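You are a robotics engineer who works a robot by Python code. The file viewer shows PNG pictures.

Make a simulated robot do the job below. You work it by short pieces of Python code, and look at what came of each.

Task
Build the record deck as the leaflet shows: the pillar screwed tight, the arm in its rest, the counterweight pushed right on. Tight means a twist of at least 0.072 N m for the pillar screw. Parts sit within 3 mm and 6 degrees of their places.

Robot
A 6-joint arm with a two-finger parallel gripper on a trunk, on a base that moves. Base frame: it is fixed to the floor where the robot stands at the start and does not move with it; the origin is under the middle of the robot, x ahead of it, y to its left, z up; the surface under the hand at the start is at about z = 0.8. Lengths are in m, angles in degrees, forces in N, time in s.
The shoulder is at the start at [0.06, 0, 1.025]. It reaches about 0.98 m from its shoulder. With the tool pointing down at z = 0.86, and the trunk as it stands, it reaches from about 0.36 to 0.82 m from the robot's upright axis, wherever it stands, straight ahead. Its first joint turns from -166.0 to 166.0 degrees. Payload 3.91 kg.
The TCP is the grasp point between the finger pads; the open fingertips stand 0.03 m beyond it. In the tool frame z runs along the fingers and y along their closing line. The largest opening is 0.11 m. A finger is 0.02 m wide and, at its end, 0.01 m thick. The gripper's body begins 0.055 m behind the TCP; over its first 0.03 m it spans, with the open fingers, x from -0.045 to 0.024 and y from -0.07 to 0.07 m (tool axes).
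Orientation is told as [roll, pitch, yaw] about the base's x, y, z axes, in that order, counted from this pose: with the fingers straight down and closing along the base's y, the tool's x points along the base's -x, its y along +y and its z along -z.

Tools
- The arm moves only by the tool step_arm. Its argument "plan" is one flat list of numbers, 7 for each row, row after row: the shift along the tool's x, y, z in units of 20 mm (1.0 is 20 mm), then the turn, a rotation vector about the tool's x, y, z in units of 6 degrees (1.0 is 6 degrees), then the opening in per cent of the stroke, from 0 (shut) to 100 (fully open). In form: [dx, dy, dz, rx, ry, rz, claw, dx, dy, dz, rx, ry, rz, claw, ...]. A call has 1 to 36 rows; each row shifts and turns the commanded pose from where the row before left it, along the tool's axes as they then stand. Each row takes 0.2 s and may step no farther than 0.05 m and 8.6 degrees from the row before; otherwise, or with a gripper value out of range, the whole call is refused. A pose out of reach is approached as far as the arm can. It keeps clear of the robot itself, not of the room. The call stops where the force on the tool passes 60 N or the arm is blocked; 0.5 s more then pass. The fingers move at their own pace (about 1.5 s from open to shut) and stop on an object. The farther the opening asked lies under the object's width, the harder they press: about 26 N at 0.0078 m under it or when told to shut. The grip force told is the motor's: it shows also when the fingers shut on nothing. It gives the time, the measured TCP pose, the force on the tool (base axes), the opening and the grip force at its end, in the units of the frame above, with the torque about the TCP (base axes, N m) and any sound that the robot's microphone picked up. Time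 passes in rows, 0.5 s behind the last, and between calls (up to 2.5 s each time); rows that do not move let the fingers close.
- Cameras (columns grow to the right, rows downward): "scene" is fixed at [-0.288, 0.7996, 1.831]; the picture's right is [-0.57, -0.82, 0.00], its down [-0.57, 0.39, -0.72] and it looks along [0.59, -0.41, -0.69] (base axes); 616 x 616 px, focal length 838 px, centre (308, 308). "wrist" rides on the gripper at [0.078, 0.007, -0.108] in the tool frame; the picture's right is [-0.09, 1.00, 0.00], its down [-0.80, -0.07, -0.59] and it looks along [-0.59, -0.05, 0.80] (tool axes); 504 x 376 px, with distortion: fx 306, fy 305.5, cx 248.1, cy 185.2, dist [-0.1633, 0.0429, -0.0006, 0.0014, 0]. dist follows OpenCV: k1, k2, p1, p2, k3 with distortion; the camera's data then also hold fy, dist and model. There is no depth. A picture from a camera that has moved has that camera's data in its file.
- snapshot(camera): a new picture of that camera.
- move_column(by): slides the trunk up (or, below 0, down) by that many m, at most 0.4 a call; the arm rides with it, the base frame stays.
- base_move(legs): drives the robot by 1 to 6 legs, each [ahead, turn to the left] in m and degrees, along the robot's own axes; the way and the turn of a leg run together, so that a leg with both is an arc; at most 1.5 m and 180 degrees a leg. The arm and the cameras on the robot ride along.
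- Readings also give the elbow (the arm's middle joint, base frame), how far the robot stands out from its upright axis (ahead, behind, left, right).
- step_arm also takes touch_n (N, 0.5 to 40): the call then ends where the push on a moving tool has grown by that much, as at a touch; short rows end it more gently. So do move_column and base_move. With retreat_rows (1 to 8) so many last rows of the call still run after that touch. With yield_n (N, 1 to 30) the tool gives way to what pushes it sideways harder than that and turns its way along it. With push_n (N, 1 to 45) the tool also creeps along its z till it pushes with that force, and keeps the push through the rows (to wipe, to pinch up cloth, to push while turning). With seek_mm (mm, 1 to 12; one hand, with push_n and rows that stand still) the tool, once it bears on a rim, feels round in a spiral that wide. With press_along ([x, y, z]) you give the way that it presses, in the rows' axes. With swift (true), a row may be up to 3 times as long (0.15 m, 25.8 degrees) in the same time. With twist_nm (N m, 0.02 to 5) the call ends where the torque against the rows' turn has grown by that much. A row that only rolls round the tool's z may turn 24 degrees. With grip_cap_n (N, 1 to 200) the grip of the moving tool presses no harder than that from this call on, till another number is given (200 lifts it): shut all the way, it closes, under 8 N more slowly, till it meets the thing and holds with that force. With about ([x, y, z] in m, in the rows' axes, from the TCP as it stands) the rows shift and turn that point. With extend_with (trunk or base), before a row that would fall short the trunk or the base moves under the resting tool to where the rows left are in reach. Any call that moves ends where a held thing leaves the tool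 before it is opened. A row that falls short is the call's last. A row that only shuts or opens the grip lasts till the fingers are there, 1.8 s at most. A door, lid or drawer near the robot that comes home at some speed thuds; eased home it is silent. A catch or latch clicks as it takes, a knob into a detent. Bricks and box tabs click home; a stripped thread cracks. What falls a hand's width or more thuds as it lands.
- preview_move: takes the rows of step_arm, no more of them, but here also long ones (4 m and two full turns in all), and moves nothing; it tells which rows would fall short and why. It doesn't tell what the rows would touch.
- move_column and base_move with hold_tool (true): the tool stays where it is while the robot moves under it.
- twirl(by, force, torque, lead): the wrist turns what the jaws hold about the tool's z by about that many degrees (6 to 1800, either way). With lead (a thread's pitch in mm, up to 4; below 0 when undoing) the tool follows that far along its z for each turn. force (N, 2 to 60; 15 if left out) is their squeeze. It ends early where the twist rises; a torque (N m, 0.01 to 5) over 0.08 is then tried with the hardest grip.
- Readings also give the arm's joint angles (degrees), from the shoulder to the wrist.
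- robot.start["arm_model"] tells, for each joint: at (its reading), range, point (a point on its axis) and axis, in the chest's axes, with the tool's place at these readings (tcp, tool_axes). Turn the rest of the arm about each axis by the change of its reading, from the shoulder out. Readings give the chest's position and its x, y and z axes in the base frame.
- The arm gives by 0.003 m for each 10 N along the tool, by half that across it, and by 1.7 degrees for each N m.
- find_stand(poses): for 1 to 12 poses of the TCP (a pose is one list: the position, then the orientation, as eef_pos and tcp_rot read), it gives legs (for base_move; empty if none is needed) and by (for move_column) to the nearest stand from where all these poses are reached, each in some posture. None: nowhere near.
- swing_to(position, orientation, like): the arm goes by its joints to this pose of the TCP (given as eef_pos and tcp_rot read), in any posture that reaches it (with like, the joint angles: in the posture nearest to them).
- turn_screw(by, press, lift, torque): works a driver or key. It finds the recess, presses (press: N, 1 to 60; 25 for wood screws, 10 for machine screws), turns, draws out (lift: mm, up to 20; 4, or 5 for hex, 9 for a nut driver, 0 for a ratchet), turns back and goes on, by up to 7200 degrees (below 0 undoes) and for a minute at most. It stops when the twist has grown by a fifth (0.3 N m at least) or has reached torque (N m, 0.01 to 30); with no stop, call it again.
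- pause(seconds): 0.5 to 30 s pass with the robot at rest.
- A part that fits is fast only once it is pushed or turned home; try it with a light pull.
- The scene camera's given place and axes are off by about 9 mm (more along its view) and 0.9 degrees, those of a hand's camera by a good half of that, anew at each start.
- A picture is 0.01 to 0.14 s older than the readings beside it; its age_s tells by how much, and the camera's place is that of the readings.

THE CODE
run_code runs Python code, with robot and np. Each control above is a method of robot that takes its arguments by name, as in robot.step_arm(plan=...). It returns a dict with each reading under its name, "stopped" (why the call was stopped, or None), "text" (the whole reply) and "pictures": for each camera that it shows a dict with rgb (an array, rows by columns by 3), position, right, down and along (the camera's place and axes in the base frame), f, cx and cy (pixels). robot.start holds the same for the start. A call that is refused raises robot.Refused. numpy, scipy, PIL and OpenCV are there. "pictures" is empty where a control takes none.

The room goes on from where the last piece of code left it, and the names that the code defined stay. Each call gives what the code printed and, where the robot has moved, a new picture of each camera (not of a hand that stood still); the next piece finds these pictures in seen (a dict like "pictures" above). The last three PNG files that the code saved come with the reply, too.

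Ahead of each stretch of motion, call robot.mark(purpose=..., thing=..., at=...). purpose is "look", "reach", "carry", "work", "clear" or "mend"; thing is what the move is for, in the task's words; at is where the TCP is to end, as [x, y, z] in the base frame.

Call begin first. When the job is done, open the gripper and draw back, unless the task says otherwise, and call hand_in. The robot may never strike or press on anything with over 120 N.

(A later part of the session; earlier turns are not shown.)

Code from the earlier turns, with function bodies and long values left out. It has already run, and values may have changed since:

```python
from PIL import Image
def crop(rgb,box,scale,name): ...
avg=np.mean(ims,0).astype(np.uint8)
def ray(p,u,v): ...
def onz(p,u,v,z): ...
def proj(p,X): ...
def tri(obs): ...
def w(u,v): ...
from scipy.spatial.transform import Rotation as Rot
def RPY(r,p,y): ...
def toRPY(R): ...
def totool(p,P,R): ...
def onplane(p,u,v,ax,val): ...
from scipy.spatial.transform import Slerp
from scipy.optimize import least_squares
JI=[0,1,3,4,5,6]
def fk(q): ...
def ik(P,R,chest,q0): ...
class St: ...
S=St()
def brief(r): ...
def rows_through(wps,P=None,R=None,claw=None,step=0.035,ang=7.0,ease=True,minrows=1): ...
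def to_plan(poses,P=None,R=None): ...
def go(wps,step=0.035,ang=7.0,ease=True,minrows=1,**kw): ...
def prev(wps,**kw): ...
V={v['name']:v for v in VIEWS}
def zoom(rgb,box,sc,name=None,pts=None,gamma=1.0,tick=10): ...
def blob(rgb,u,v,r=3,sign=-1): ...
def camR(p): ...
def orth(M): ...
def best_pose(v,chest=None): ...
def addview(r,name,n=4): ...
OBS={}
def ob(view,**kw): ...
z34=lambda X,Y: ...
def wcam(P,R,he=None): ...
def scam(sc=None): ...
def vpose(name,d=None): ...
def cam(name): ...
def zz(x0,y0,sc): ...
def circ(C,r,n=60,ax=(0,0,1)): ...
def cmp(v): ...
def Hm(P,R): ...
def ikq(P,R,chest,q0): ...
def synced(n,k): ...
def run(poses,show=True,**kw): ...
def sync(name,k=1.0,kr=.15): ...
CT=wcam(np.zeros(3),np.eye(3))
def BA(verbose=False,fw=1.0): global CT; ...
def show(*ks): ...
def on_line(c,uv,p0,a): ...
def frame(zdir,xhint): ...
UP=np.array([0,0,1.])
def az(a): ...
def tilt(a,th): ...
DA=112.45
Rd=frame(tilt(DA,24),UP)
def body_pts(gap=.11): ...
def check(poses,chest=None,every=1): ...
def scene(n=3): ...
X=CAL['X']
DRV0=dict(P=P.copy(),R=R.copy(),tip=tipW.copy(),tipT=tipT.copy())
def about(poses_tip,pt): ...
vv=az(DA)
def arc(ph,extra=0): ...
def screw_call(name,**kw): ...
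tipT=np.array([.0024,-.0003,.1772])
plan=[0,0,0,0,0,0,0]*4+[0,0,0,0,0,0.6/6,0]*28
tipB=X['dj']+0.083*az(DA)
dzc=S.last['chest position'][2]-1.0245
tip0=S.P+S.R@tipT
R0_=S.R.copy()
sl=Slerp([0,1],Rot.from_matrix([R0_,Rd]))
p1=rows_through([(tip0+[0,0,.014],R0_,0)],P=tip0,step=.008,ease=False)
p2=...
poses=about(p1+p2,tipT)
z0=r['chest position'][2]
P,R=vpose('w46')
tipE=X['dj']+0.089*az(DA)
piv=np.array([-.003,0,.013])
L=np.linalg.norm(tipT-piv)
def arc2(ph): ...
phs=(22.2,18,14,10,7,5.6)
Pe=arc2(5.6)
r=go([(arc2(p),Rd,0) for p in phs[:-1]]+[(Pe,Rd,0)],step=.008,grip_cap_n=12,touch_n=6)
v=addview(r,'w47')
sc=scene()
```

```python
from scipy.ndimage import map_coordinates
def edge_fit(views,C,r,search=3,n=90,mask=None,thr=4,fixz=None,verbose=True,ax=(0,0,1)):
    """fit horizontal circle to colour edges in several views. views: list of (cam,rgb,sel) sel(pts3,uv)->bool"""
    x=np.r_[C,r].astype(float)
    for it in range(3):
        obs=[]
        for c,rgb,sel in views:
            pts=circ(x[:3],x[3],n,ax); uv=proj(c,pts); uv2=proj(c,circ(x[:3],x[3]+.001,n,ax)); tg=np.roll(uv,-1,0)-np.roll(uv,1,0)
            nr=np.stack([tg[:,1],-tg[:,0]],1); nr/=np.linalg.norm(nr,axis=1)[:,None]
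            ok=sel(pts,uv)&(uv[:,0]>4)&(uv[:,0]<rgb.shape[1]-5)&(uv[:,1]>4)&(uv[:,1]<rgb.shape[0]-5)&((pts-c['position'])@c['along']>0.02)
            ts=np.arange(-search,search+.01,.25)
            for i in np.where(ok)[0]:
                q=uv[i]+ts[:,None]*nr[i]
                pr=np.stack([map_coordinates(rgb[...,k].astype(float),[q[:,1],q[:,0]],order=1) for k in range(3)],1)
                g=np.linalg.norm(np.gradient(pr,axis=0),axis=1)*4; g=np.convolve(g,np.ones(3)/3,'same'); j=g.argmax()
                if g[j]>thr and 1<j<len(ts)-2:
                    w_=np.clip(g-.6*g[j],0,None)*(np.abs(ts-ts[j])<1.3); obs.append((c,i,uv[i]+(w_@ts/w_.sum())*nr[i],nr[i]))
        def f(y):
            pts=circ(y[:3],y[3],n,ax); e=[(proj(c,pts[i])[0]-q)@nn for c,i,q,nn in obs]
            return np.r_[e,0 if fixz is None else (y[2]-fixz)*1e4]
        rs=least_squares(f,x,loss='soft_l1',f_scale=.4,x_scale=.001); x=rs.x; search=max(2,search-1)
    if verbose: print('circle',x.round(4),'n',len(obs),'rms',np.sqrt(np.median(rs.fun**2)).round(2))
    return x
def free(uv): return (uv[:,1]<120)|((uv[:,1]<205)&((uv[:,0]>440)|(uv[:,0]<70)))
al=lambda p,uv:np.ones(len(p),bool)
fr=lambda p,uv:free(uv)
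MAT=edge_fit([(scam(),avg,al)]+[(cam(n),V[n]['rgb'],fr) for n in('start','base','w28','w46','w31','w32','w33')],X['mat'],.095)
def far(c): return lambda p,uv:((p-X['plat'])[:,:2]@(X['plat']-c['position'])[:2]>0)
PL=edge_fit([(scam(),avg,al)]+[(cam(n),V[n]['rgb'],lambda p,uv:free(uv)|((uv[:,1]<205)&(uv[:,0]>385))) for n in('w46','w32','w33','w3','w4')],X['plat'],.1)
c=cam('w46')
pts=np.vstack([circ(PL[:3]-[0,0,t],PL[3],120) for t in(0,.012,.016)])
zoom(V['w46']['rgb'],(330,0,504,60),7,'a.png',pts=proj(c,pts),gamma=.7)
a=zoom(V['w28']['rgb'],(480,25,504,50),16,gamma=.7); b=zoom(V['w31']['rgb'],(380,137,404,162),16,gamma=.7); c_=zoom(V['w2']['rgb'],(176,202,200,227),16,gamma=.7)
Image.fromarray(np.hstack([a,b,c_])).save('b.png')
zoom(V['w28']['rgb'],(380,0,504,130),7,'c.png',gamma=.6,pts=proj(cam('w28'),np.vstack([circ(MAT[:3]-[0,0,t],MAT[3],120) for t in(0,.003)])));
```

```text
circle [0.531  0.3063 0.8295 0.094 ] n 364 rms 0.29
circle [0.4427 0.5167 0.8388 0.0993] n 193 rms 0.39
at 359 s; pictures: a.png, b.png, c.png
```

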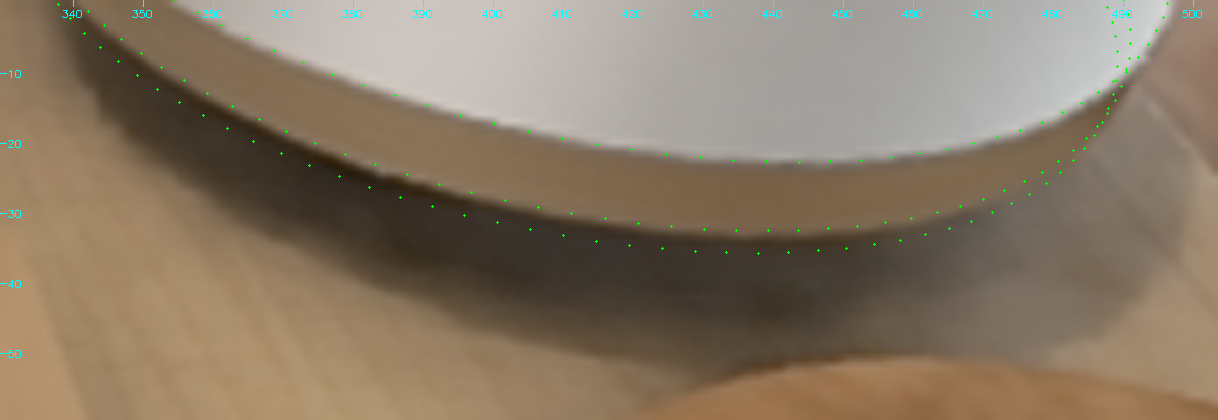

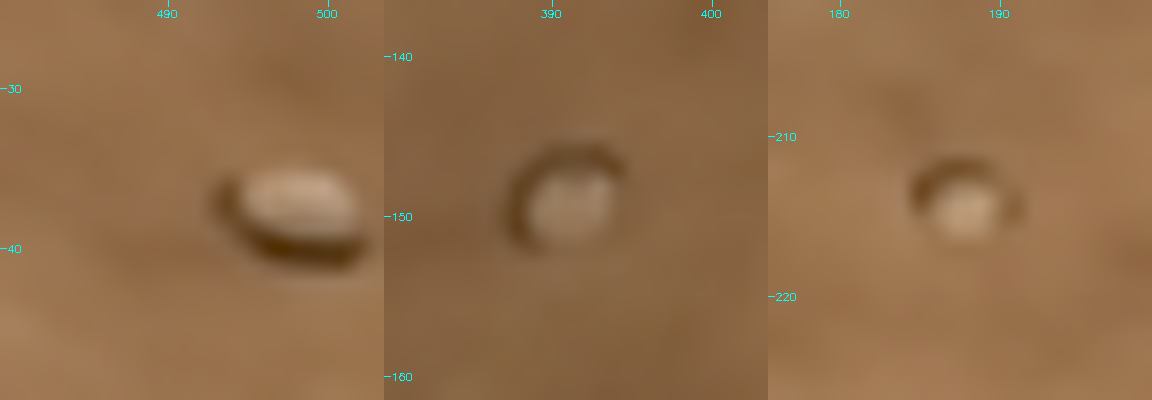

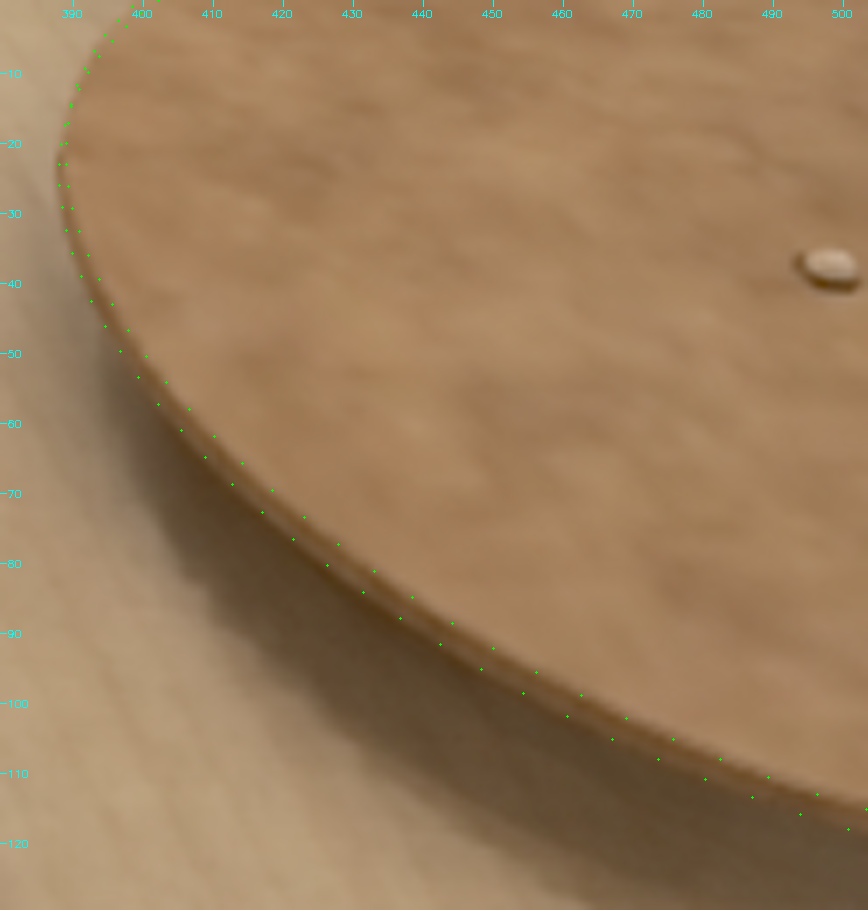

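```python
def side(a,th,sg):
    zd=tilt(a,th); y=UP-zd*(UP@zd); y=sg*y/np.linalg.norm(y); return np.array([np.cross(y,zd),y,zd]).T
PC=np.array([.4425,.5167,.8390]); PR=.0995; PT=.0125
AP=-28
SP=np.array([X['sub'][0],X['sub'][1],0]); print(X['sub'],X['sp'])
def rim_pose(C,Rr,a,th,sg,zaxis,e):
    R=side(a,th,sg); p=np.r_[C[:2],0]-Rr*az(a); p[2]=zaxis
    return p-R[:,2]*(0.03-e),R
for sg in(1,-1):
    Pp,Rp_=rim_pose(PC,PR,AP,5,sg,.8605,.045)
    Pq,Rq_=rim_pose(SP,PR,31,0,sg,.867,.045)
    sl=Slerp([0,1],Rot.from_matrix([Rd,Rp_])); print('sg',sg,'angle',np.degrees(Rot.from_matrix(Rd.T@Rp_).magnitude()))
    wps=[(S.P-Rd[:,2]*.06+[0,0,.03],Rd,45),([.36,.25,.96],sl(.3).as_matrix(),55),([.29,.55,.93],sl(.88).as_matrix(),64),(Pp-Rp_[:,2]*.07,Rp_,64),(Pp,Rp_,64),(Pp+[0,0,.08],side(AP,0,sg),10),(Pq+[0,0,.07],Rq_,10),(Pq,Rq_,10)]
    check(rows_through(wps,step=.04),every=3)
```

```text
[0.66856742 0.03946863 0.85107943] [0.67116159 0.03940448 0.88097498]
sg 1 angle 132.52369905026285
0 [0.37  0.133 0.848] [  6.6  41.7 135.3  59.9  67.4   2.8] 0.0 low [0.356 0.152 0.827]
3 [0.379 0.137 0.908] [  6.1  26.7 141.2  64.7  63.9   7.6] 0.0 low [0.34  0.147 0.881]
6 [0.365 0.218 0.945] [-14.7   8.7 152.   96.   44.    5.9] 0.0 low [0.334 0.231 0.908]
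9 [0.349 0.298 0.955] [-47.5   3.8 152.3 169.3  21.3 -34.6] 0.0 low [0.327 0.311 0.91 ]
12 [0.33  0.379 0.947] [-72.9  15.  140.1 252.3  35.8 -94. ] 0.0 low [0.32  0.387 0.896]
15 [0.311 0.46  0.939] [ -84.6   31.2  118.9  281.    59.4 -112. ] 0.0 low [0.313 0.461 0.885]
18 [0.292 0.541 0.931] [ -88.9   49.6   90.9  292.4   84.7 -124.3] 0.0 low [0.304 0.531 0.878]
21 [0.32  0.582 0.864] [ -86.1   71.6   63.3  291.   103.1 -131.6] 0.0 low [0.314 0.574 0.814]
24 [0.368 0.556 0.923] [ -81.8   64.1   72.1  285.3  102.8 -132. ] 0.0 low [0.297 0.543 0.871]
27 [0.406 0.462 0.939] [ -77.3   50.9  101.6  274.7   92.5 -117.5] 0.0 low [0.34  0.436 0.886]
30 [0.451 0.352 0.938] [ -67.7   42.7  126.4  254.4   87.  -100.5] 0.0 low [0.391 0.313 0.885]
33 [0.496 0.242 0.938] [-48.5  39.7 143.8 223.5  92.6 -87.6] 0.0 low [0.445 0.192 0.885]
36 [0.541 0.132 0.938] [-16.5  39.9 149.6 179.8  99.5 -90. ] 0.0 low [0.501 0.074 0.885]
39 [0.585 0.023 0.937] [ 13.3  40.2 140.5 138.5  90.5 -90.5] 0.0 low [ 0.558 -0.043  0.884]
42 [ 0.596 -0.004  0.867] [ 18.5  52.6 132.6 130.4  93.4 -94. ] 0.0 low [ 0.572 -0.071  0.814]
sg -1 angle 172.04693767617078
0 [0.37  0.133 0.848] [  6.6  41.8 135.3  59.9  67.4   2.8] 0.0 low [0.356 0.152 0.827]
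3 [0.381 0.127 0.903] [ 10.4  36.2 137.4  62.6  76.    7.8] 0.0 low [0.448 0.077 0.875]
6 [0.37  0.189 0.932] [  3.2  38.2 146.6  85.5  85.8   2.9] 0.0 low [0.418 0.132 0.884]
9 [0.36  0.251 0.96 ] [-13.6  41.9 154.7 114.2 104.7   1.4] 0.0 low [0.299 0.027 0.883]
12 [0.345 0.313 0.954] [-43.4  51.1 154.6 159.9 130.3  19.6] 0.0 low [0.239 0.122 0.844]
15 [0.331 0.375 0.948] [-70.3  52.  144.9 215.1 124.3  53.2] 0.0 low [0.167 0.244 0.822]
18 [0.316 0.437 0.941] [-83.6  51.8 128.5 243.9 109.5  58.4] 0.0 low [0.12  0.359 0.818]
21 [0.302 0.499 0.935] [-88.9  54.6 107.9 263.7 102.6  54. ] 0.0 low [0.08  0.5   0.832]
24 [0.293 0.557 0.919] [-89.7  61.5  83.6 280.  102.6  48.6] 0.0 low [0.064 0.612 0.853]
27 [0.324 0.58  0.864] [-85.7  71.4  64.  290.8 102.7  48.8] 0.0 low [0.327 0.589 0.813]
30 [0.368 0.556 0.927] [-81.8  63.7  72.3 285.1 103.1  47.8] 0.0 low [0.34  0.622 0.875]
33 [0.408 0.459 0.939] [-77.1  50.5 102.4 274.3  92.2  63. ] 0.0 low [0.369 0.518 0.886]
36 [0.452 0.349 0.938] [-67.4  42.6 126.9 253.8  87.   79.9] 0.0 low [0.402 0.4   0.885]
39 [0.497 0.24  0.938] [-48.1  39.7 144.  222.8  92.8  92.6] 0.0 low [0.438 0.28  0.885]
42 [0.541 0.131 0.938] [-16.   39.9 149.6 179.3  99.5  89.9] 0.0 low [0.475 0.158 0.885]
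45 [0.585 0.022 0.937] [ 13.5  40.2 140.5 138.3  90.5  89.6] 0.0 low [0.516 0.036 0.884]
48 [ 0.596 -0.004  0.867] [ 18.5  52.6 132.5 130.4  93.4  86.1] 0.0 low [0.526 0.006 0.814]
at 359 s; pictures: none, as the robot has not moved
```

```python
ch=np.array(S.last['chest position'])
Pp,Rp_=rim_pose(PC,PR,AP,5,1,.8605,.045)
Pa=S.P-Rd[:,2]*.05+[0,0,.075]
Pb=Pp-Rp_[:,2]*.07+[0,0,.055]
qa,e=ik(Pa,Rd,ch,S.last['joint angles']); qb,e2=ik(Pb,Rp_,ch,[-86,70,0,64,111,-103,48]); print(Pa,qa,e,Pb,qb,e2,toRPY(Rp_))
def jpath(qa,qb,gap=.07,n=11):
    for t in np.linspace(0,1,n):
        p,R,pts=fk(qa+t*(qb-qa)); p=p+ch; b=body_pts(gap)@R.T+p; k=b[:,2].argmin(); print(round(t,2),p.round(3),'z',R[:,2].round(2),'low',b[k].round(3),'wrist',(pts[5]+ch).round(3))
jpath(qa,qb)
```

```text
[0.38250585 0.1033684  0.92986569] [ 10.9  29.    0.  134.6  52.   75.6  14.1] 0.0 [0.30626939 0.5891351  0.92029357] [ -87.3   66.4    0.    64.5  110.9 -105.3   44.8] 0.0 [  85.    0. -118.]
0.0 [0.383 0.103 0.93 ] z [-0.35  0.84 -0.41] low [0.415 0.142 0.909] wrist [ 0.454 -0.07   1.013]
0.1 [0.455 0.139 0.872] z [-0.23  0.72 -0.66] low [0.409 0.139 0.842] wrist [ 0.501 -0.008  1.007]
0.2 [0.526 0.184 0.831] z [-0.04  0.57 -0.82] low [0.486 0.179 0.793] wrist [0.535 0.068 0.999]
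0.3 [0.588 0.24  0.809] z [ 0.17  0.42 -0.89] low [0.556 0.231 0.765] wrist [0.552 0.154 0.992]
0.4 [0.632 0.303 0.805] z [ 0.4   0.28 -0.88] low [0.608 0.292 0.756] wrist [0.55  0.247 0.984]
0.5 [0.649 0.371 0.814] z [ 0.59  0.14 -0.79] low [0.635 0.358 0.763] wrist [0.528 0.342 0.977]
0.6 [0.637 0.438 0.833] z [ 0.75  0.02 -0.66] low [0.629 0.443 0.779] wrist [0.484 0.434 0.969]
0.7 [0.594 0.497 0.856] z [ 0.85 -0.1  -0.51] low [0.597 0.502 0.801] wrist [0.42  0.519 0.961]
0.8 [0.522 0.545 0.879] z [ 0.9  -0.23 -0.36] low [0.534 0.547 0.825] wrist [0.336 0.592 0.953]
0.9 [0.424 0.576 0.901] z [ 0.91 -0.35 -0.22] low [0.444 0.576 0.85 ] wrist [0.237 0.648 0.946]
1.0 [0.306 0.589 0.92 ] z [ 0.88 -0.47 -0.09] low [0.309 0.599 0.87 ] wrist [0.125 0.685 0.938]
at 359 s; pictures: none, as the robot has not moved
```

```python
def wrist_ik(Wp,q,ch):
    def f(x):
        qq=q.copy();qq[[0,1,3]]=x;return (fk(qq)[2][5]+ch-Wp)*1000
    r=least_squares(f,q[[0,1,3]]);qq=q.copy();qq[[0,1,3]]=r.x;return qq
def joint_path(qa,qb,via,ch,c0,c1,step=.04,ang=7.5,wmid=None):
    Wa=fk(qa)[2][5]+ch;Wb=fk(qb)[2][5]+ch;ctrl=2*np.array(via)-(Wa+Wb)/2
    ts=np.linspace(0,1,81);qs=[];q=qa.copy()
    for t in ts:
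        Wp=(1-t)**2*Wa+2*t*(1-t)*ctrl+t*t*Wb
        q=q.copy();q[4:]=qa[4:]+t*(qb[4:]-qa[4:])+(0 if wmid is None else 4*t*(1-t)*np.array(wmid));q=wrist_ik(Wp,q,ch);qs.append(q)
    qs=np.array(qs);F=[fk(q) for q in qs]
    d=[max(np.linalg.norm(F[i+1][0]-F[i][0])/step,np.degrees(Rot.from_matrix(F[i][1].T@F[i+1][1]).magnitude())/ang,np.abs(qs[i+1]-qs[i]).max()/11) for i in range(80)]
    T=np.r_[0,np.cumsum(d)];n=int(np.ceil(T[-1]));out=[];Q=[]
    for k in range(1,n+1):
        t=np.interp(T[-1]*k/n,T,ts);q=np.array([np.interp(t,ts,qs[:,j]) for j in range(7)]);p,R,_=fk(q);out.append((p+ch,orth(R),c0+(c1-c0)*t));Q.append(q)
    return out,np.array(Q)
qa=ikq(Pa,Rd,ch,qa); qb=ikq(Pb,Rp_,ch,qb)
jp,Q=joint_path(qa,qb,[.35,.30,1.13],ch,45,64)
for (p,R,c),q in zip(jp,Q):
    b=body_pts(.07)@R.T+p;print(p.round(3),q[JI].round(0),b[b[:,2].argmin()].round(3))
pre=[(S.P.copy(),Rd,42)]+rows_through([(S.P-Rd[:,2]*.03+[0,0,.02],Rd,44),(Pa,Rd,45)],claw=42,step=.03,ease=False)
poses=pre+jp; print(len(poses))
print(robot.preview_move(plan=to_plan(poses))['text'])
```

```text
[0.387 0.121 0.927] [  7.  25. 136.  54.  69.  15.] [0.338 0.123 0.901]
[0.393 0.138 0.925] [  2.  22. 137.  56.  62.  16.] [0.347 0.138 0.895]
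[0.402 0.156 0.924] [ -2.  19. 138.  59.  55.  18.] [0.359 0.153 0.89 ]
[0.413 0.175 0.926] [ -7.  16. 138.  61.  47.  19.] [0.373 0.17  0.888]
[0.425 0.196 0.93 ] [-13.  14. 138.  64.  39.  20.] [0.389 0.189 0.889]
[0.437 0.22  0.937] [-19.  12. 137.  67.  31.  22.] [0.406 0.211 0.892]
[0.449 0.248 0.945] [-25.  11. 136.  70.  22.  23.] [0.423 0.237 0.898]
[0.459 0.279 0.955] [-32.  11. 134.  73.  12.  25.] [0.438 0.268 0.906]
[0.467 0.312 0.965] [-39.  12. 132.  76.   1.  27.] [0.451 0.3   0.914]
[0.471 0.346 0.974] [-46.  14. 129.  80. -10.  29.] [0.459 0.333 0.921]
[0.471 0.378 0.98 ] [-53.  17. 126.  83. -20.  30.] [0.464 0.365 0.927]
[0.467 0.409 0.983] [-59.  21. 122.  87. -31.  32.] [0.458 0.414 0.929]
[0.46  0.436 0.984] [-64.  25. 117.  90. -42.  34.] [0.457 0.441 0.93 ]
[0.449 0.462 0.984] [-68.  30. 112.  93. -52.  36.] [0.451 0.466 0.929]
[0.434 0.486 0.981] [-72.  35. 106.  97. -61.  37.] [0.441 0.488 0.926]
[0.415 0.508 0.975] [-76.  40. 100. 100. -71.  39.] [0.427 0.51  0.922]
[0.393 0.53  0.967] [-79.  46.  93. 103. -80.  41.] [0.409 0.53  0.915]
[0.365 0.551 0.955] [-82.  53.  84. 106. -89.  42.] [0.387 0.55  0.904]
[0.336 0.571 0.939] [-85.  59.  75. 108. -98.  44.] [0.335 0.579 0.889]
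[0.306 0.589 0.92 ] [ -87.   66.   64.  111. -105.   45.] [0.31  0.599 0.87 ]
25
every row is in reach
at 359 s; pictures: scene, wrist
```

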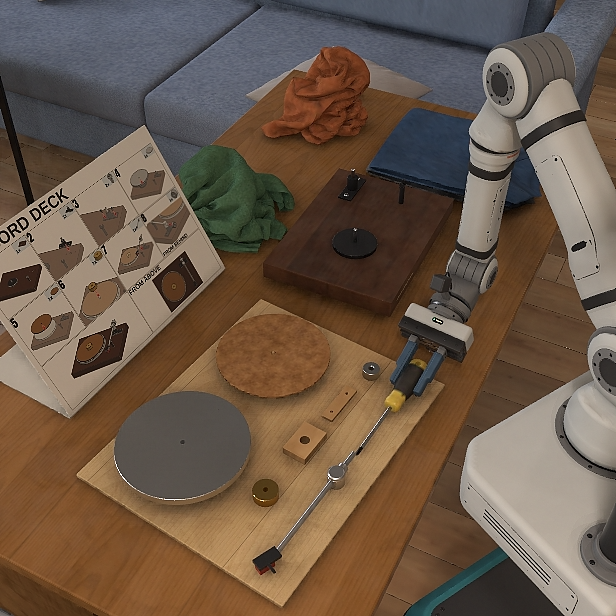

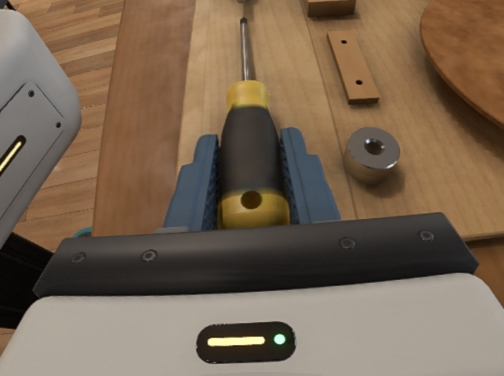

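```python
best=None
for ang in np.arange(6.6,8.3,.15):
    jp_,Q_=joint_path(qa,qb,[.35,.30,1.13],ch,45,64,ang=ang); m=np.abs(Q_[:,5]).min()
    if best is None or m>best[0]: best=(m,jp_,Q_)
print(best[0],len(best[1])); jp=best[1]
robot.mark(purpose='clear',thing='screwdriver',at=[round(float(x),3) for x in Pa])
r=run(pre[:3],grip_cap_n=200,show=False)
robot.mark(purpose='reach',thing='platter',at=[round(float(x),3) for x in Pp])
r=run(pre[3:]+jp)
v=addview(r,'w48'); cmp(v)
pts=np.vstack([circ(PC-[0,0,t],PR,120) for t in(0,PT)])
zoom(v['rgb'],(0,0,504,250),2.5,'a.png',gamma=.7,tick=20,pts=proj(cam('w48'),pts));
```

```text
5.3613590860947316 19
t 366.4 pos [0.3075, 0.5896, 0.9193] rot [85.1, 0.1, -117.9] F [0.0, -0.6, -0.7] T [-0.03, 0.0, -0.02] gap 0.0702 grip 0.0 q [-87.0, 66.5, 0.0, 64.6, 110.7, -105.2, 45.1] chest [0.0329, -0.0003, 1.0261] stop None
  > joints allow a turn about the tool's z of: [120.0, -210.0]
  > stops so far: 1
  err mm [ 2.  -0.3 -1.1] deg [ 0.04 -0.16  0.02]
w48 cam [ 0.2  0.1 -1. ] [ 0.17 -0.19  0.02] eef [ 1.2  0.5 -1. ] [ 0.04 -0.14  0.1 ] fk [ 2.8 -1.  -1.3] [ 0.04 -0.19 -0.05]
at 366 s; pictures: scene, wrist, a.png
```

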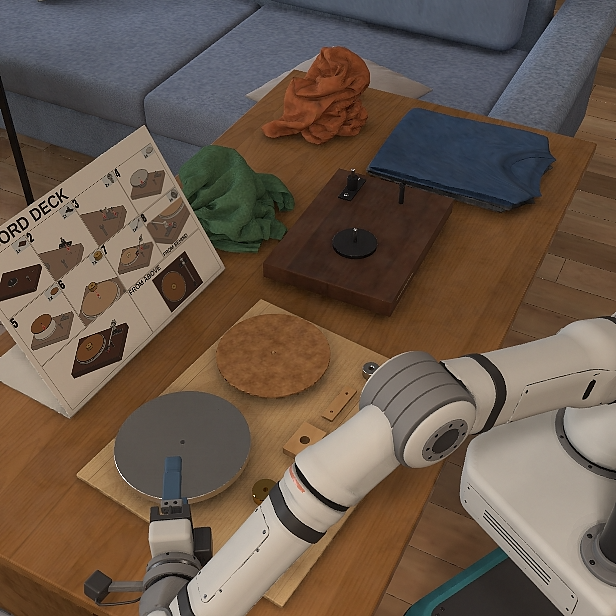

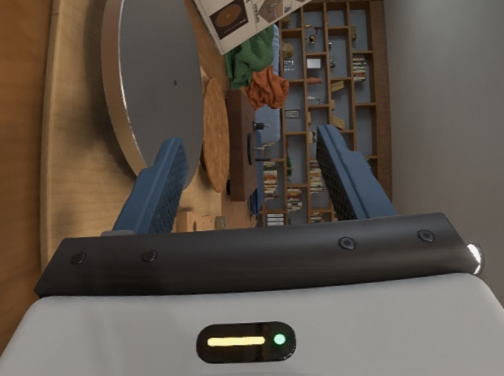

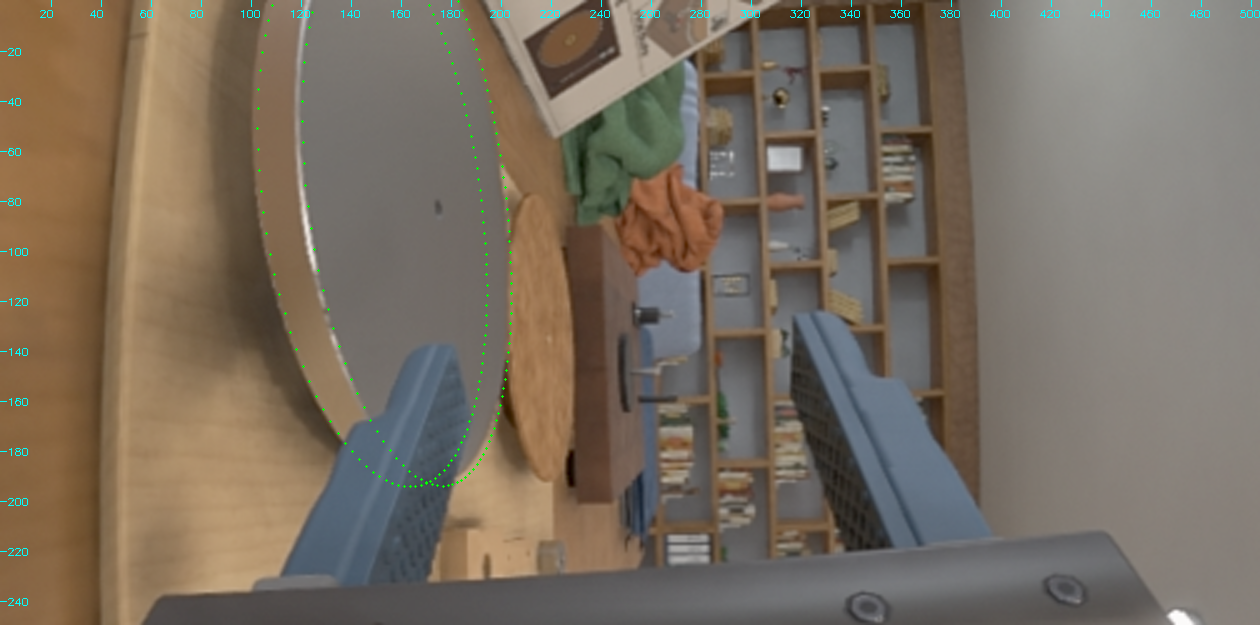

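```python
sync('w48',1.0,.3)
r=go([(Pp-Rp_[:,2]*.056,Rp_,64)],step=.015)
v=addview(r,'w49'); cmp(v)
pts=np.vstack([circ(PC-[0,0,t],PR,120) for t in(0,PT)]+[circ([PC[0],PC[1],.808],rr,60) for rr in(.03,.05)])
a=zoom(v['rgb'],(60,0,300,240),4.2,gamma=.55,tick=20,pts=proj(cam('w49'),pts)); Image.fromarray(np.rot90(a)).save('a.png')
sc=scene(); zoom(sc,(90,420,290,616),5,'b.png',gamma=.65);
```

```text
t 367.8 pos [0.3163, 0.5833, 0.8652] rot [85.1, 0.1, -117.9] F [0.7, -0.8, -0.3] T [0.0, 0.0, 0.01] gap 0.0702 grip 0.1 q [-86.2, 71.6, 0.0, 63.3, 110.9, -103.2, 48.5] chest [0.0329, -0.0002, 1.0261] stop None
  > joints allow a turn about the tool's z of: [120.0, -220.0]
  > stops so far: 1
  err mm [-1.2  0.5  1. ] deg [ 0.03 -0.16  0.09]
w49 cam [-1.9  0.9 -0.4] [ 0.08 -0.2   0.09] eef [-2.3  0.7  1.1] [ 0.04 -0.14  0.1 ] fk [-0.1  0.2  0.8] [ 0.03 -0.18  0.09]
at 368 s; pictures: scene, wrist, a.png, b.png
```

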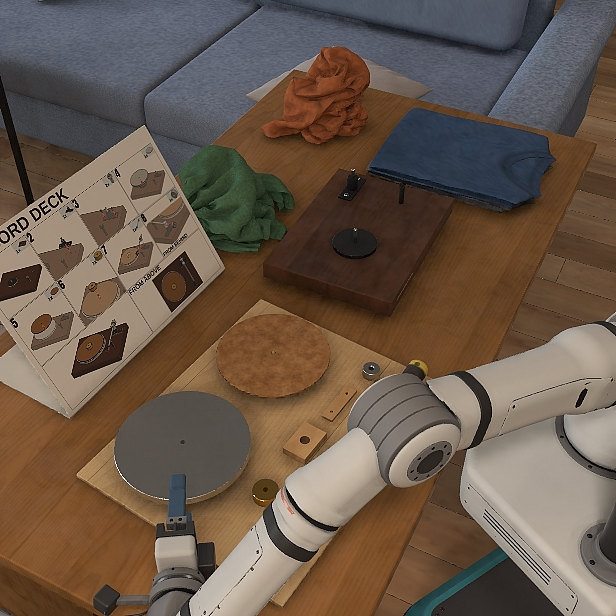

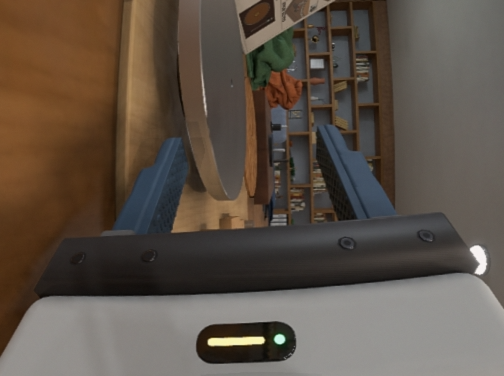

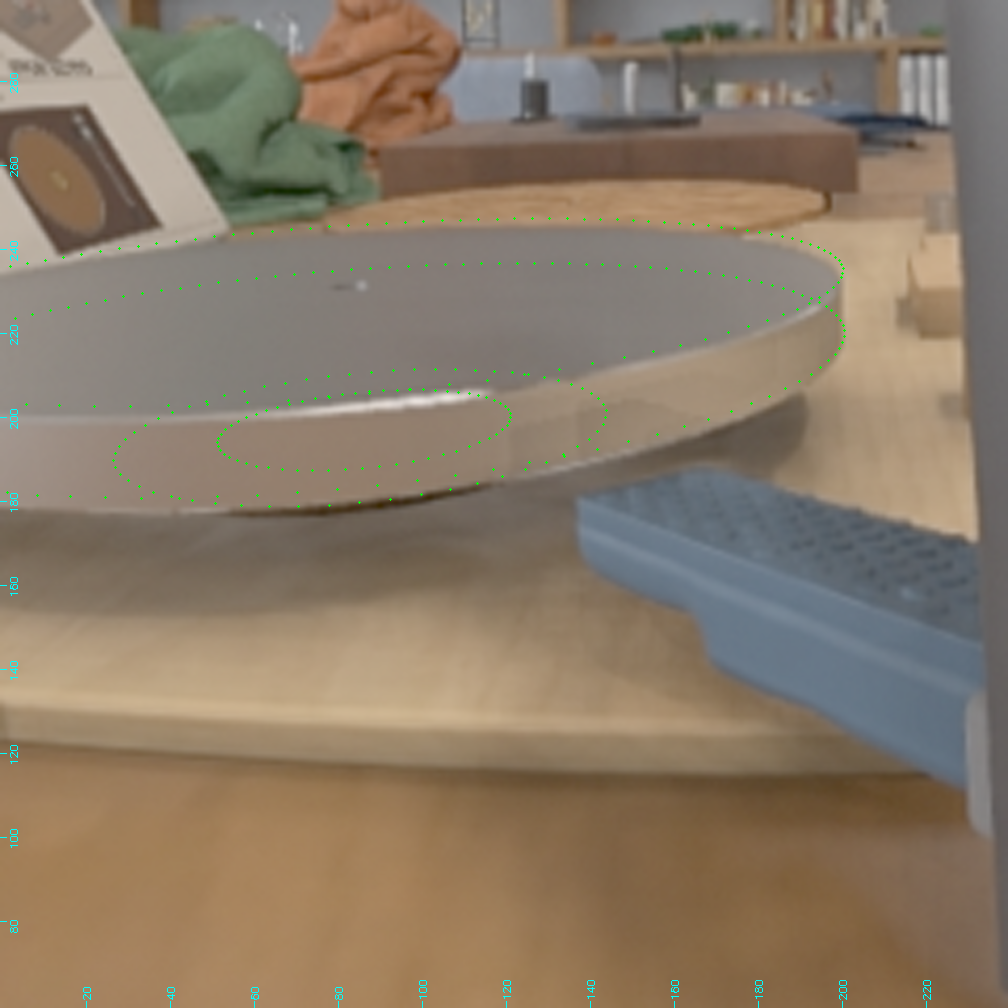

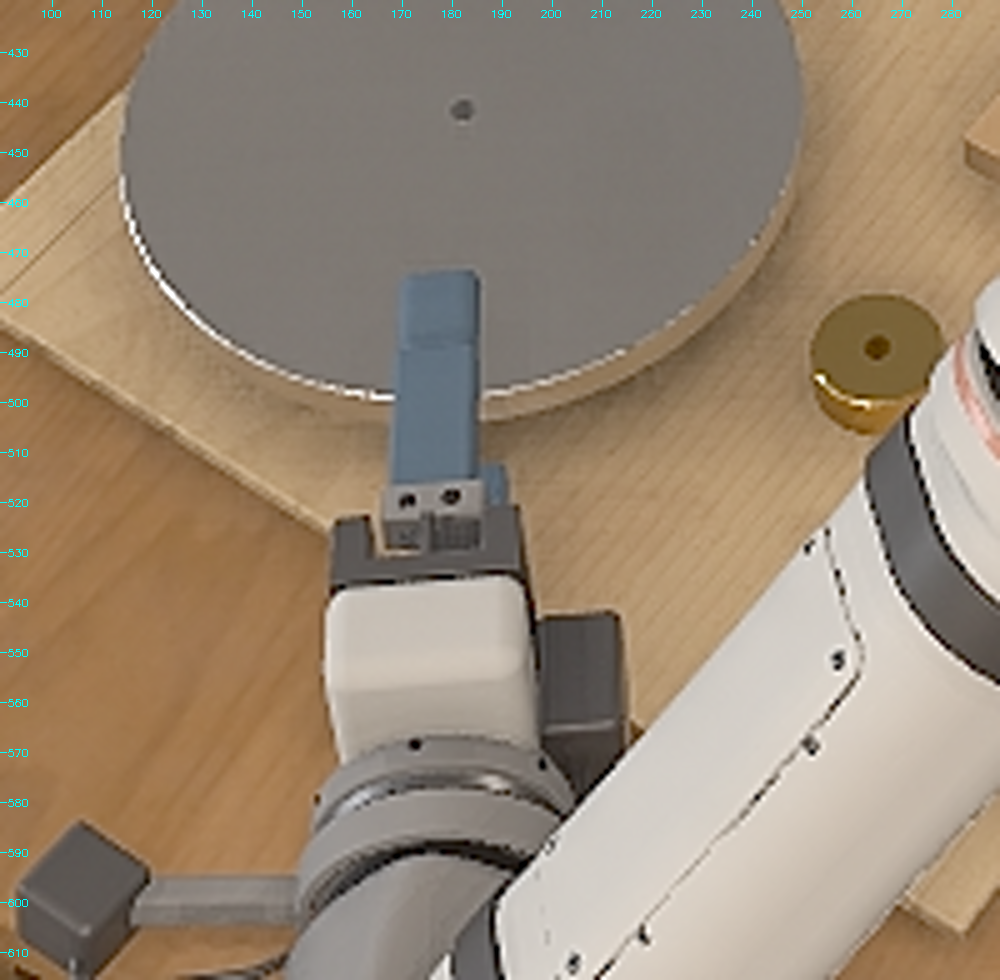

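```python
c=cam('w49'); rgb=v['rgb']
def unrot(X_,Y_,x0=60,y0=0,sc=4.2,Wd=1008): return ((Wd-1-Y_+.5)/sc-.5+x0,(X_+.5)/sc-.5+y0)
def z_at_radius(c,uv,C,r):
    o,d=ray(c,*uv); a=d[:2]@d[:2]; b=2*d[:2]@(o[:2]-C[:2]); cc=(o[:2]-C[:2])@(o[:2]-C[:2])-r*r; t=(-b-np.sqrt(b*b-4*a*cc))/(2*a); return (o+t*d).round(4)
for q in[(100,510),(180,512),(560,469),(650,447)]: print('bottom',z_at_radius(c,unrot(*q),PC,PR))
for q in[(100,418),(300,410),(600,372)]: print('top',z_at_radius(c,unrot(*q),PC,PR))
for q in[(260,517),(330,514),(400,503),(460,491)]: p=onz(c,*unrot(*q),.8075); print('riser',np.linalg.norm((p-PC)[:2]).round(4))
e0=np.array([.3357,.1022])+.448*az(112.3)[:2]
for q,q2 in[((200,718),(200,757)),((600,733),(600,773))]: print('tray edge',onz(c,*unrot(*q),.8075).round(4),onz(c,*unrot(*q2),.8015).round(4))
print('finger step',onplane(CT,*unrot(697,612),0,.0096),onplane(CT,*unrot(708,660),0,.0096),onplane(CT,*unrot(965,787),0,.0096),onplane(CT,*unrot(590,562),0,.0096))
P,R=vpose('w49'); print(P,'hole',tri([(c,*unrot(350,287)),(scam(),*OBS[('scene','plat')])]))
```

```text
bottom [0.4029 0.608  0.8247]
bottom [0.3928 0.6029 0.8245]
bottom [0.3567 0.5671 0.8247]
bottom [0.3501 0.5536 0.8248]
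top [0.4014 0.6073 0.8374]
top [0.3788 0.5931 0.8375]
top [0.3533 0.5608 0.8375]
riser 0.054
riser 0.0534
riser 0.0514
riser 0.0507
tray edge [0.3729 0.619  0.8075] [0.3749 0.6183 0.8015]
tray edge [0.3292 0.6006 0.8075] [0.3305 0.5994 0.8015]
finger step [ 0.0096 -0.0445  0.0031] [ 0.0096 -0.0498  0.0016] [ 0.0096 -0.0501 -0.0388] [ 0.0096 -0.0443  0.0283]
[0.31713441 0.58319818 0.86456628] hole (array([0.4447, 0.516 , 0.837 ]), [0.0001, 0.0001])
at 368 s; pictures: none, as the robot has not moved
```

```python
PC=np.array([.4430,.5165,.8375]); PT=.0127; zb=PC[2]-PT; E=.042
sync('w49',1.0,.3)
g0=.0743
Pp,Rp_=rim_pose(PC,PR,AP,4,1,zb-.0010+g0/2,E)
r=go([(Pp-Rp_[:,2]*.046,Rp_,67.5),(Pp,Rp_,67.5)],step=.008,touch_n=7)
v=addview(r,'w50'); cmp(v)
pts=np.vstack([circ(PC-[0,0,t],PR,120) for t in(0,PT)])
a=zoom(v['rgb'],(60,0,340,240),3.6,gamma=.55,tick=20,pts=proj(cam('w50'),pts)); Image.fromarray(np.rot90(a)).save('a.png')
```

```text
t 370.5 pos [0.3654, 0.5563, 0.8608] rot [85.7, 0.0, -118.0] F [-0.7, 0.2, 0.6] T [0.0, -0.02, 0.0] gap 0.074 grip 0.0 q [-81.9, 69.6, 0.0, 69.3, 108.0, -99.5, 51.3] chest [0.033, -0.0002, 1.0261] stop None
  > joints allow a turn about the tool's z of: [120.0, -220.0]
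  > stops so far: 1
  err mm [ 0.2 -0.9  0.6] deg [0.21 0.26 0.03]
w50 cam [-1.6 -0.6 -2.1] [ 0.28  0.33 -0.  ] eef [-0.3 -1.3  0.7] [ 0.14  0.26 -0.  ] fk [ 0.8 -0.5  0.6] [0.27 0.25 0.07]
at 371 s; pictures: scene, wrist, a.png
```

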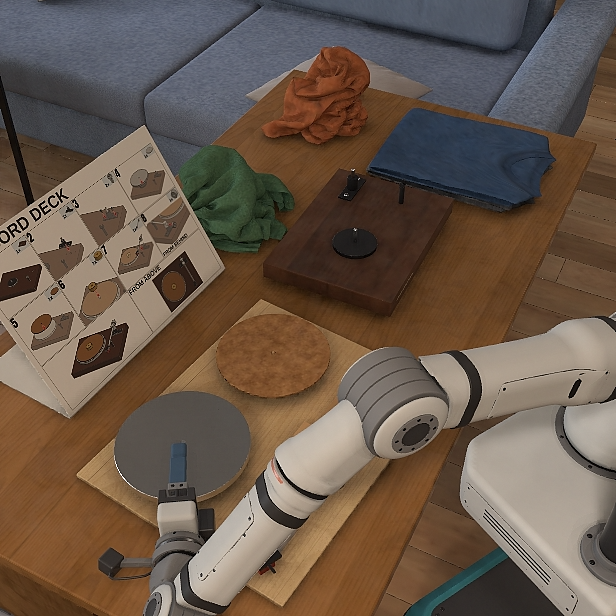

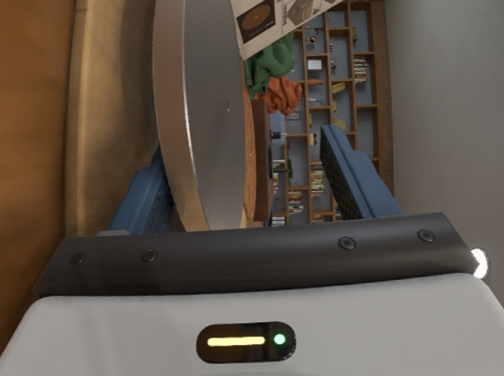

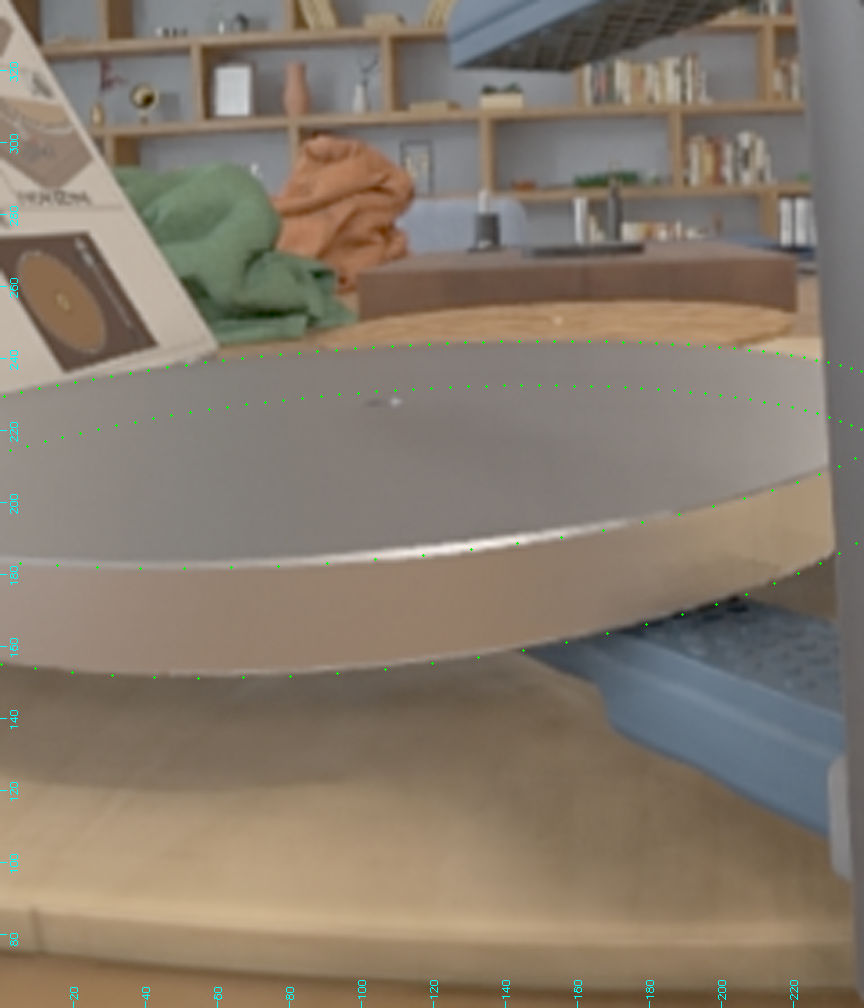

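```python
za=zb-.0010+g0/2
def pp_(th,dz,adv,c):
    p,R=rim_pose(PC,PR-adv,AP,th,1,za+dz,E); return (p,R,c)
poses=[pp_(4,0,0,58),pp_(4,0,0,48),pp_(4.7,-.0003,.0003,41),pp_(5.7,-.0008,.0006,34),pp_(6.8,-.0015,.001,27),pp_(7.9,-.0023,.0013,20),pp_(9,-.003,.0016,13),pp_(9.8,-.0035,.002,0),pp_(9.8,-.0035,.002,0)]
r=run(poses)
v=addview(r,'w51')
a=zoom(v['rgb'],(100,0,340,240),3.6,gamma=.55,tick=20); Image.fromarray(np.rot90(a)).save('a.png')
sc=scene(); zoom(sc,(90,370,290,570),5,'b.png',gamma=.65);
```

```text
t 373.2 pos [0.3674, 0.5585, 0.8553] rot [80.5, 0.0, -118.1] F [0.5, 0.1, -1.2] T [-0.03, -0.13, 0.0] gap 0.0132 grip 26.3 q [-81.6, 68.1, 0.0, 70.4, 111.0, -95.4, 51.1] chest [0.033, 0.0, 1.0261] stop None
  > joints allow a turn about the tool's z of: [120.0, -220.0]
  > stops so far: 1
  err mm [ 0.3  0.9 -0.6] deg [-0.16 -0.23 -0.01]
at 373 s; pictures: scene, wrist, a.png, b.png
```

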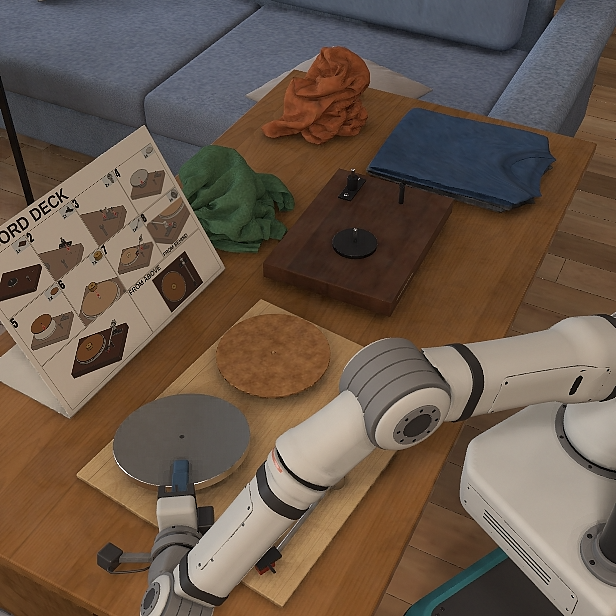

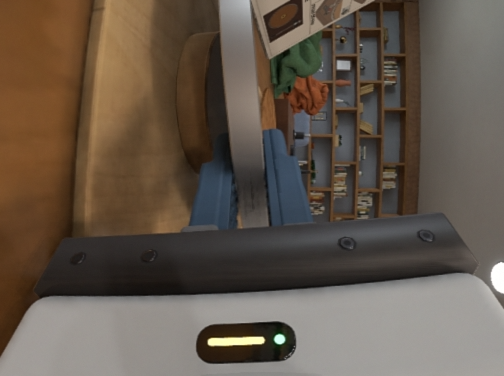

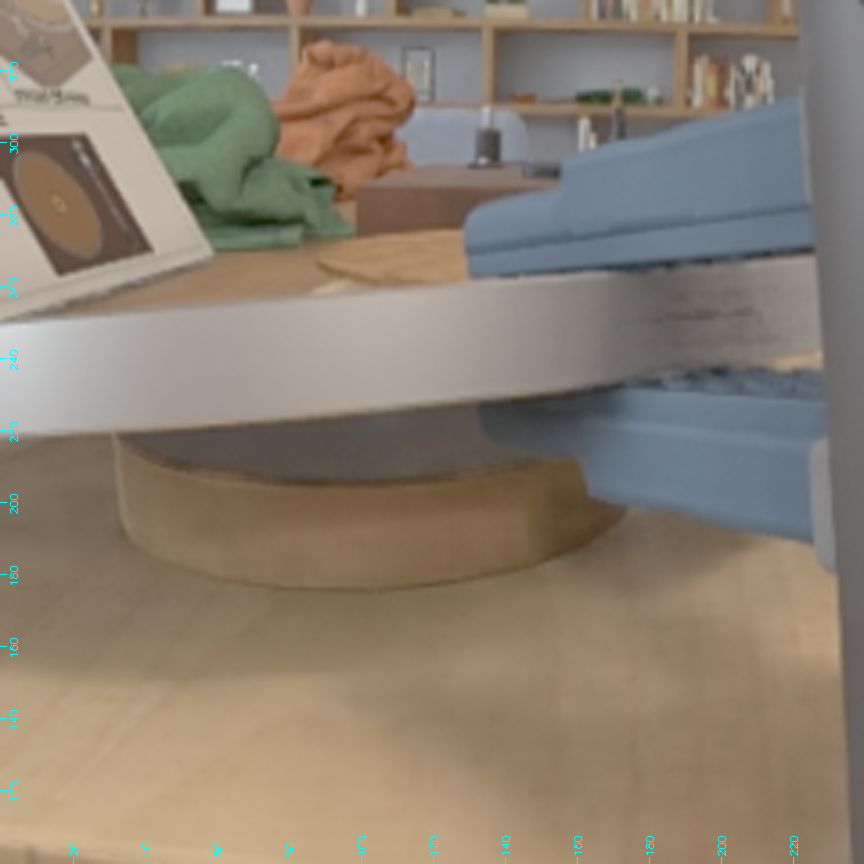

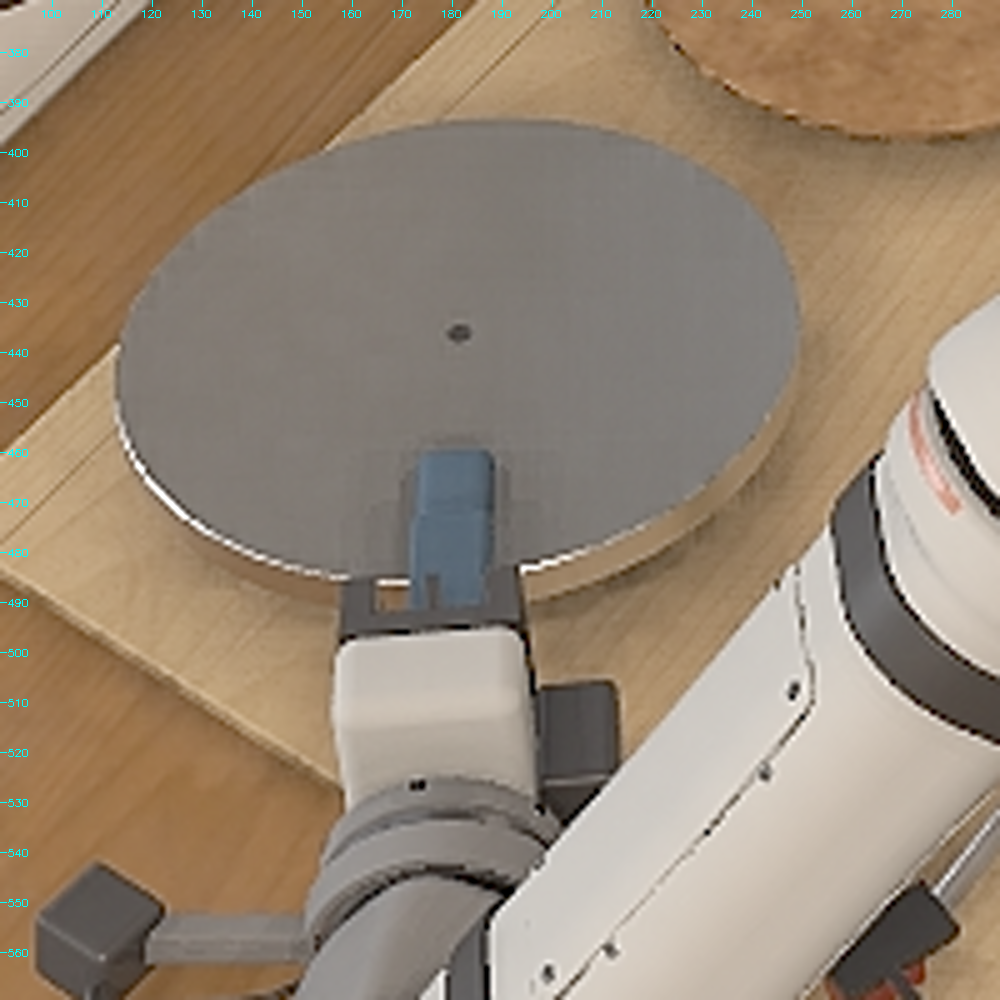

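```python
robot.mark(purpose='carry',thing='platter',at=[0.594,-0.005,0.868])
P1=S.P.copy(); R1=S.R.copy()
wps=[(P1+[0,0,.015],side(AP,7,1),0),(P1+[.012,-.012,.07],side(AP,0,1),0)]
poses=rows_through(wps,step=.014); poses+=[poses[-1]]*1
r=run(poses)
v=addview(r,'w52'); cmp(v); P,R=vpose('w52')
sc=scene(); Cg=P+R@np.array([0,.0065,.0875])
F=edge_fit([(scam(),sc,lambda p,uv:((p-P)@R[:,2]>0.02))],Cg,PR,fixz=Cg[2]); print('in tool',R.T@(F[:3]-P))
hu=blob(sc,*proj(scam(),F[:3])[0],3); print('hole in tool',R.T@(onz(scam(),*hu,Cg[2])-P))
a=zoom(v['rgb'],(100,0,340,240),3.6,gamma=.55,tick=20,pts=proj(CT,np.vstack([circ([0,y,.0875],PR,200,(0,1,0)) for y in(-.0065,.0065)]))); Image.fromarray(np.rot90(a)).save('a.png')
zoom(sc,(90,340,290,540),5,'b.png',gamma=.65,pts=proj(scam(),circ(F[:3],F[3],90)));
```

```text
t 376.0 pos [0.3781, 0.5447, 0.927] rot [89.6, -0.1, -118.0] F [0.1, -0.6, -10.7] T [0.44, 0.78, 0.01] gap 0.0132 grip 26.2 q [-80.7, 62.6, 0.0, 75.1, 104.3, -102.1, 49.4] chest [0.0334, 0.0002, 1.0261] stop None
  > joints allow a turn about the tool's z of: [120.0, -220.0]
  > stops so far: 1
  err mm [-0.6  0.1  1.6] deg [0.19 0.36 0.03]
w52 cam [-2.   0.1 -1.1] [ 0.32  0.38 -0.04] eef [-1.3 -0.   1.6] [ 0.1  0.4 -0. ] fk [0.  0.2 1.6] [0.28 0.32 0.06]
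circle [0.4577 0.5024 0.9319 0.0993] n 65 rms 0.13
in tool [-0.00013289  0.00651883  0.08997155]
hole in tool [0.00011585 0.00652257 0.09049021]
at 376 s; pictures: scene, wrist, a.png, b.png
```

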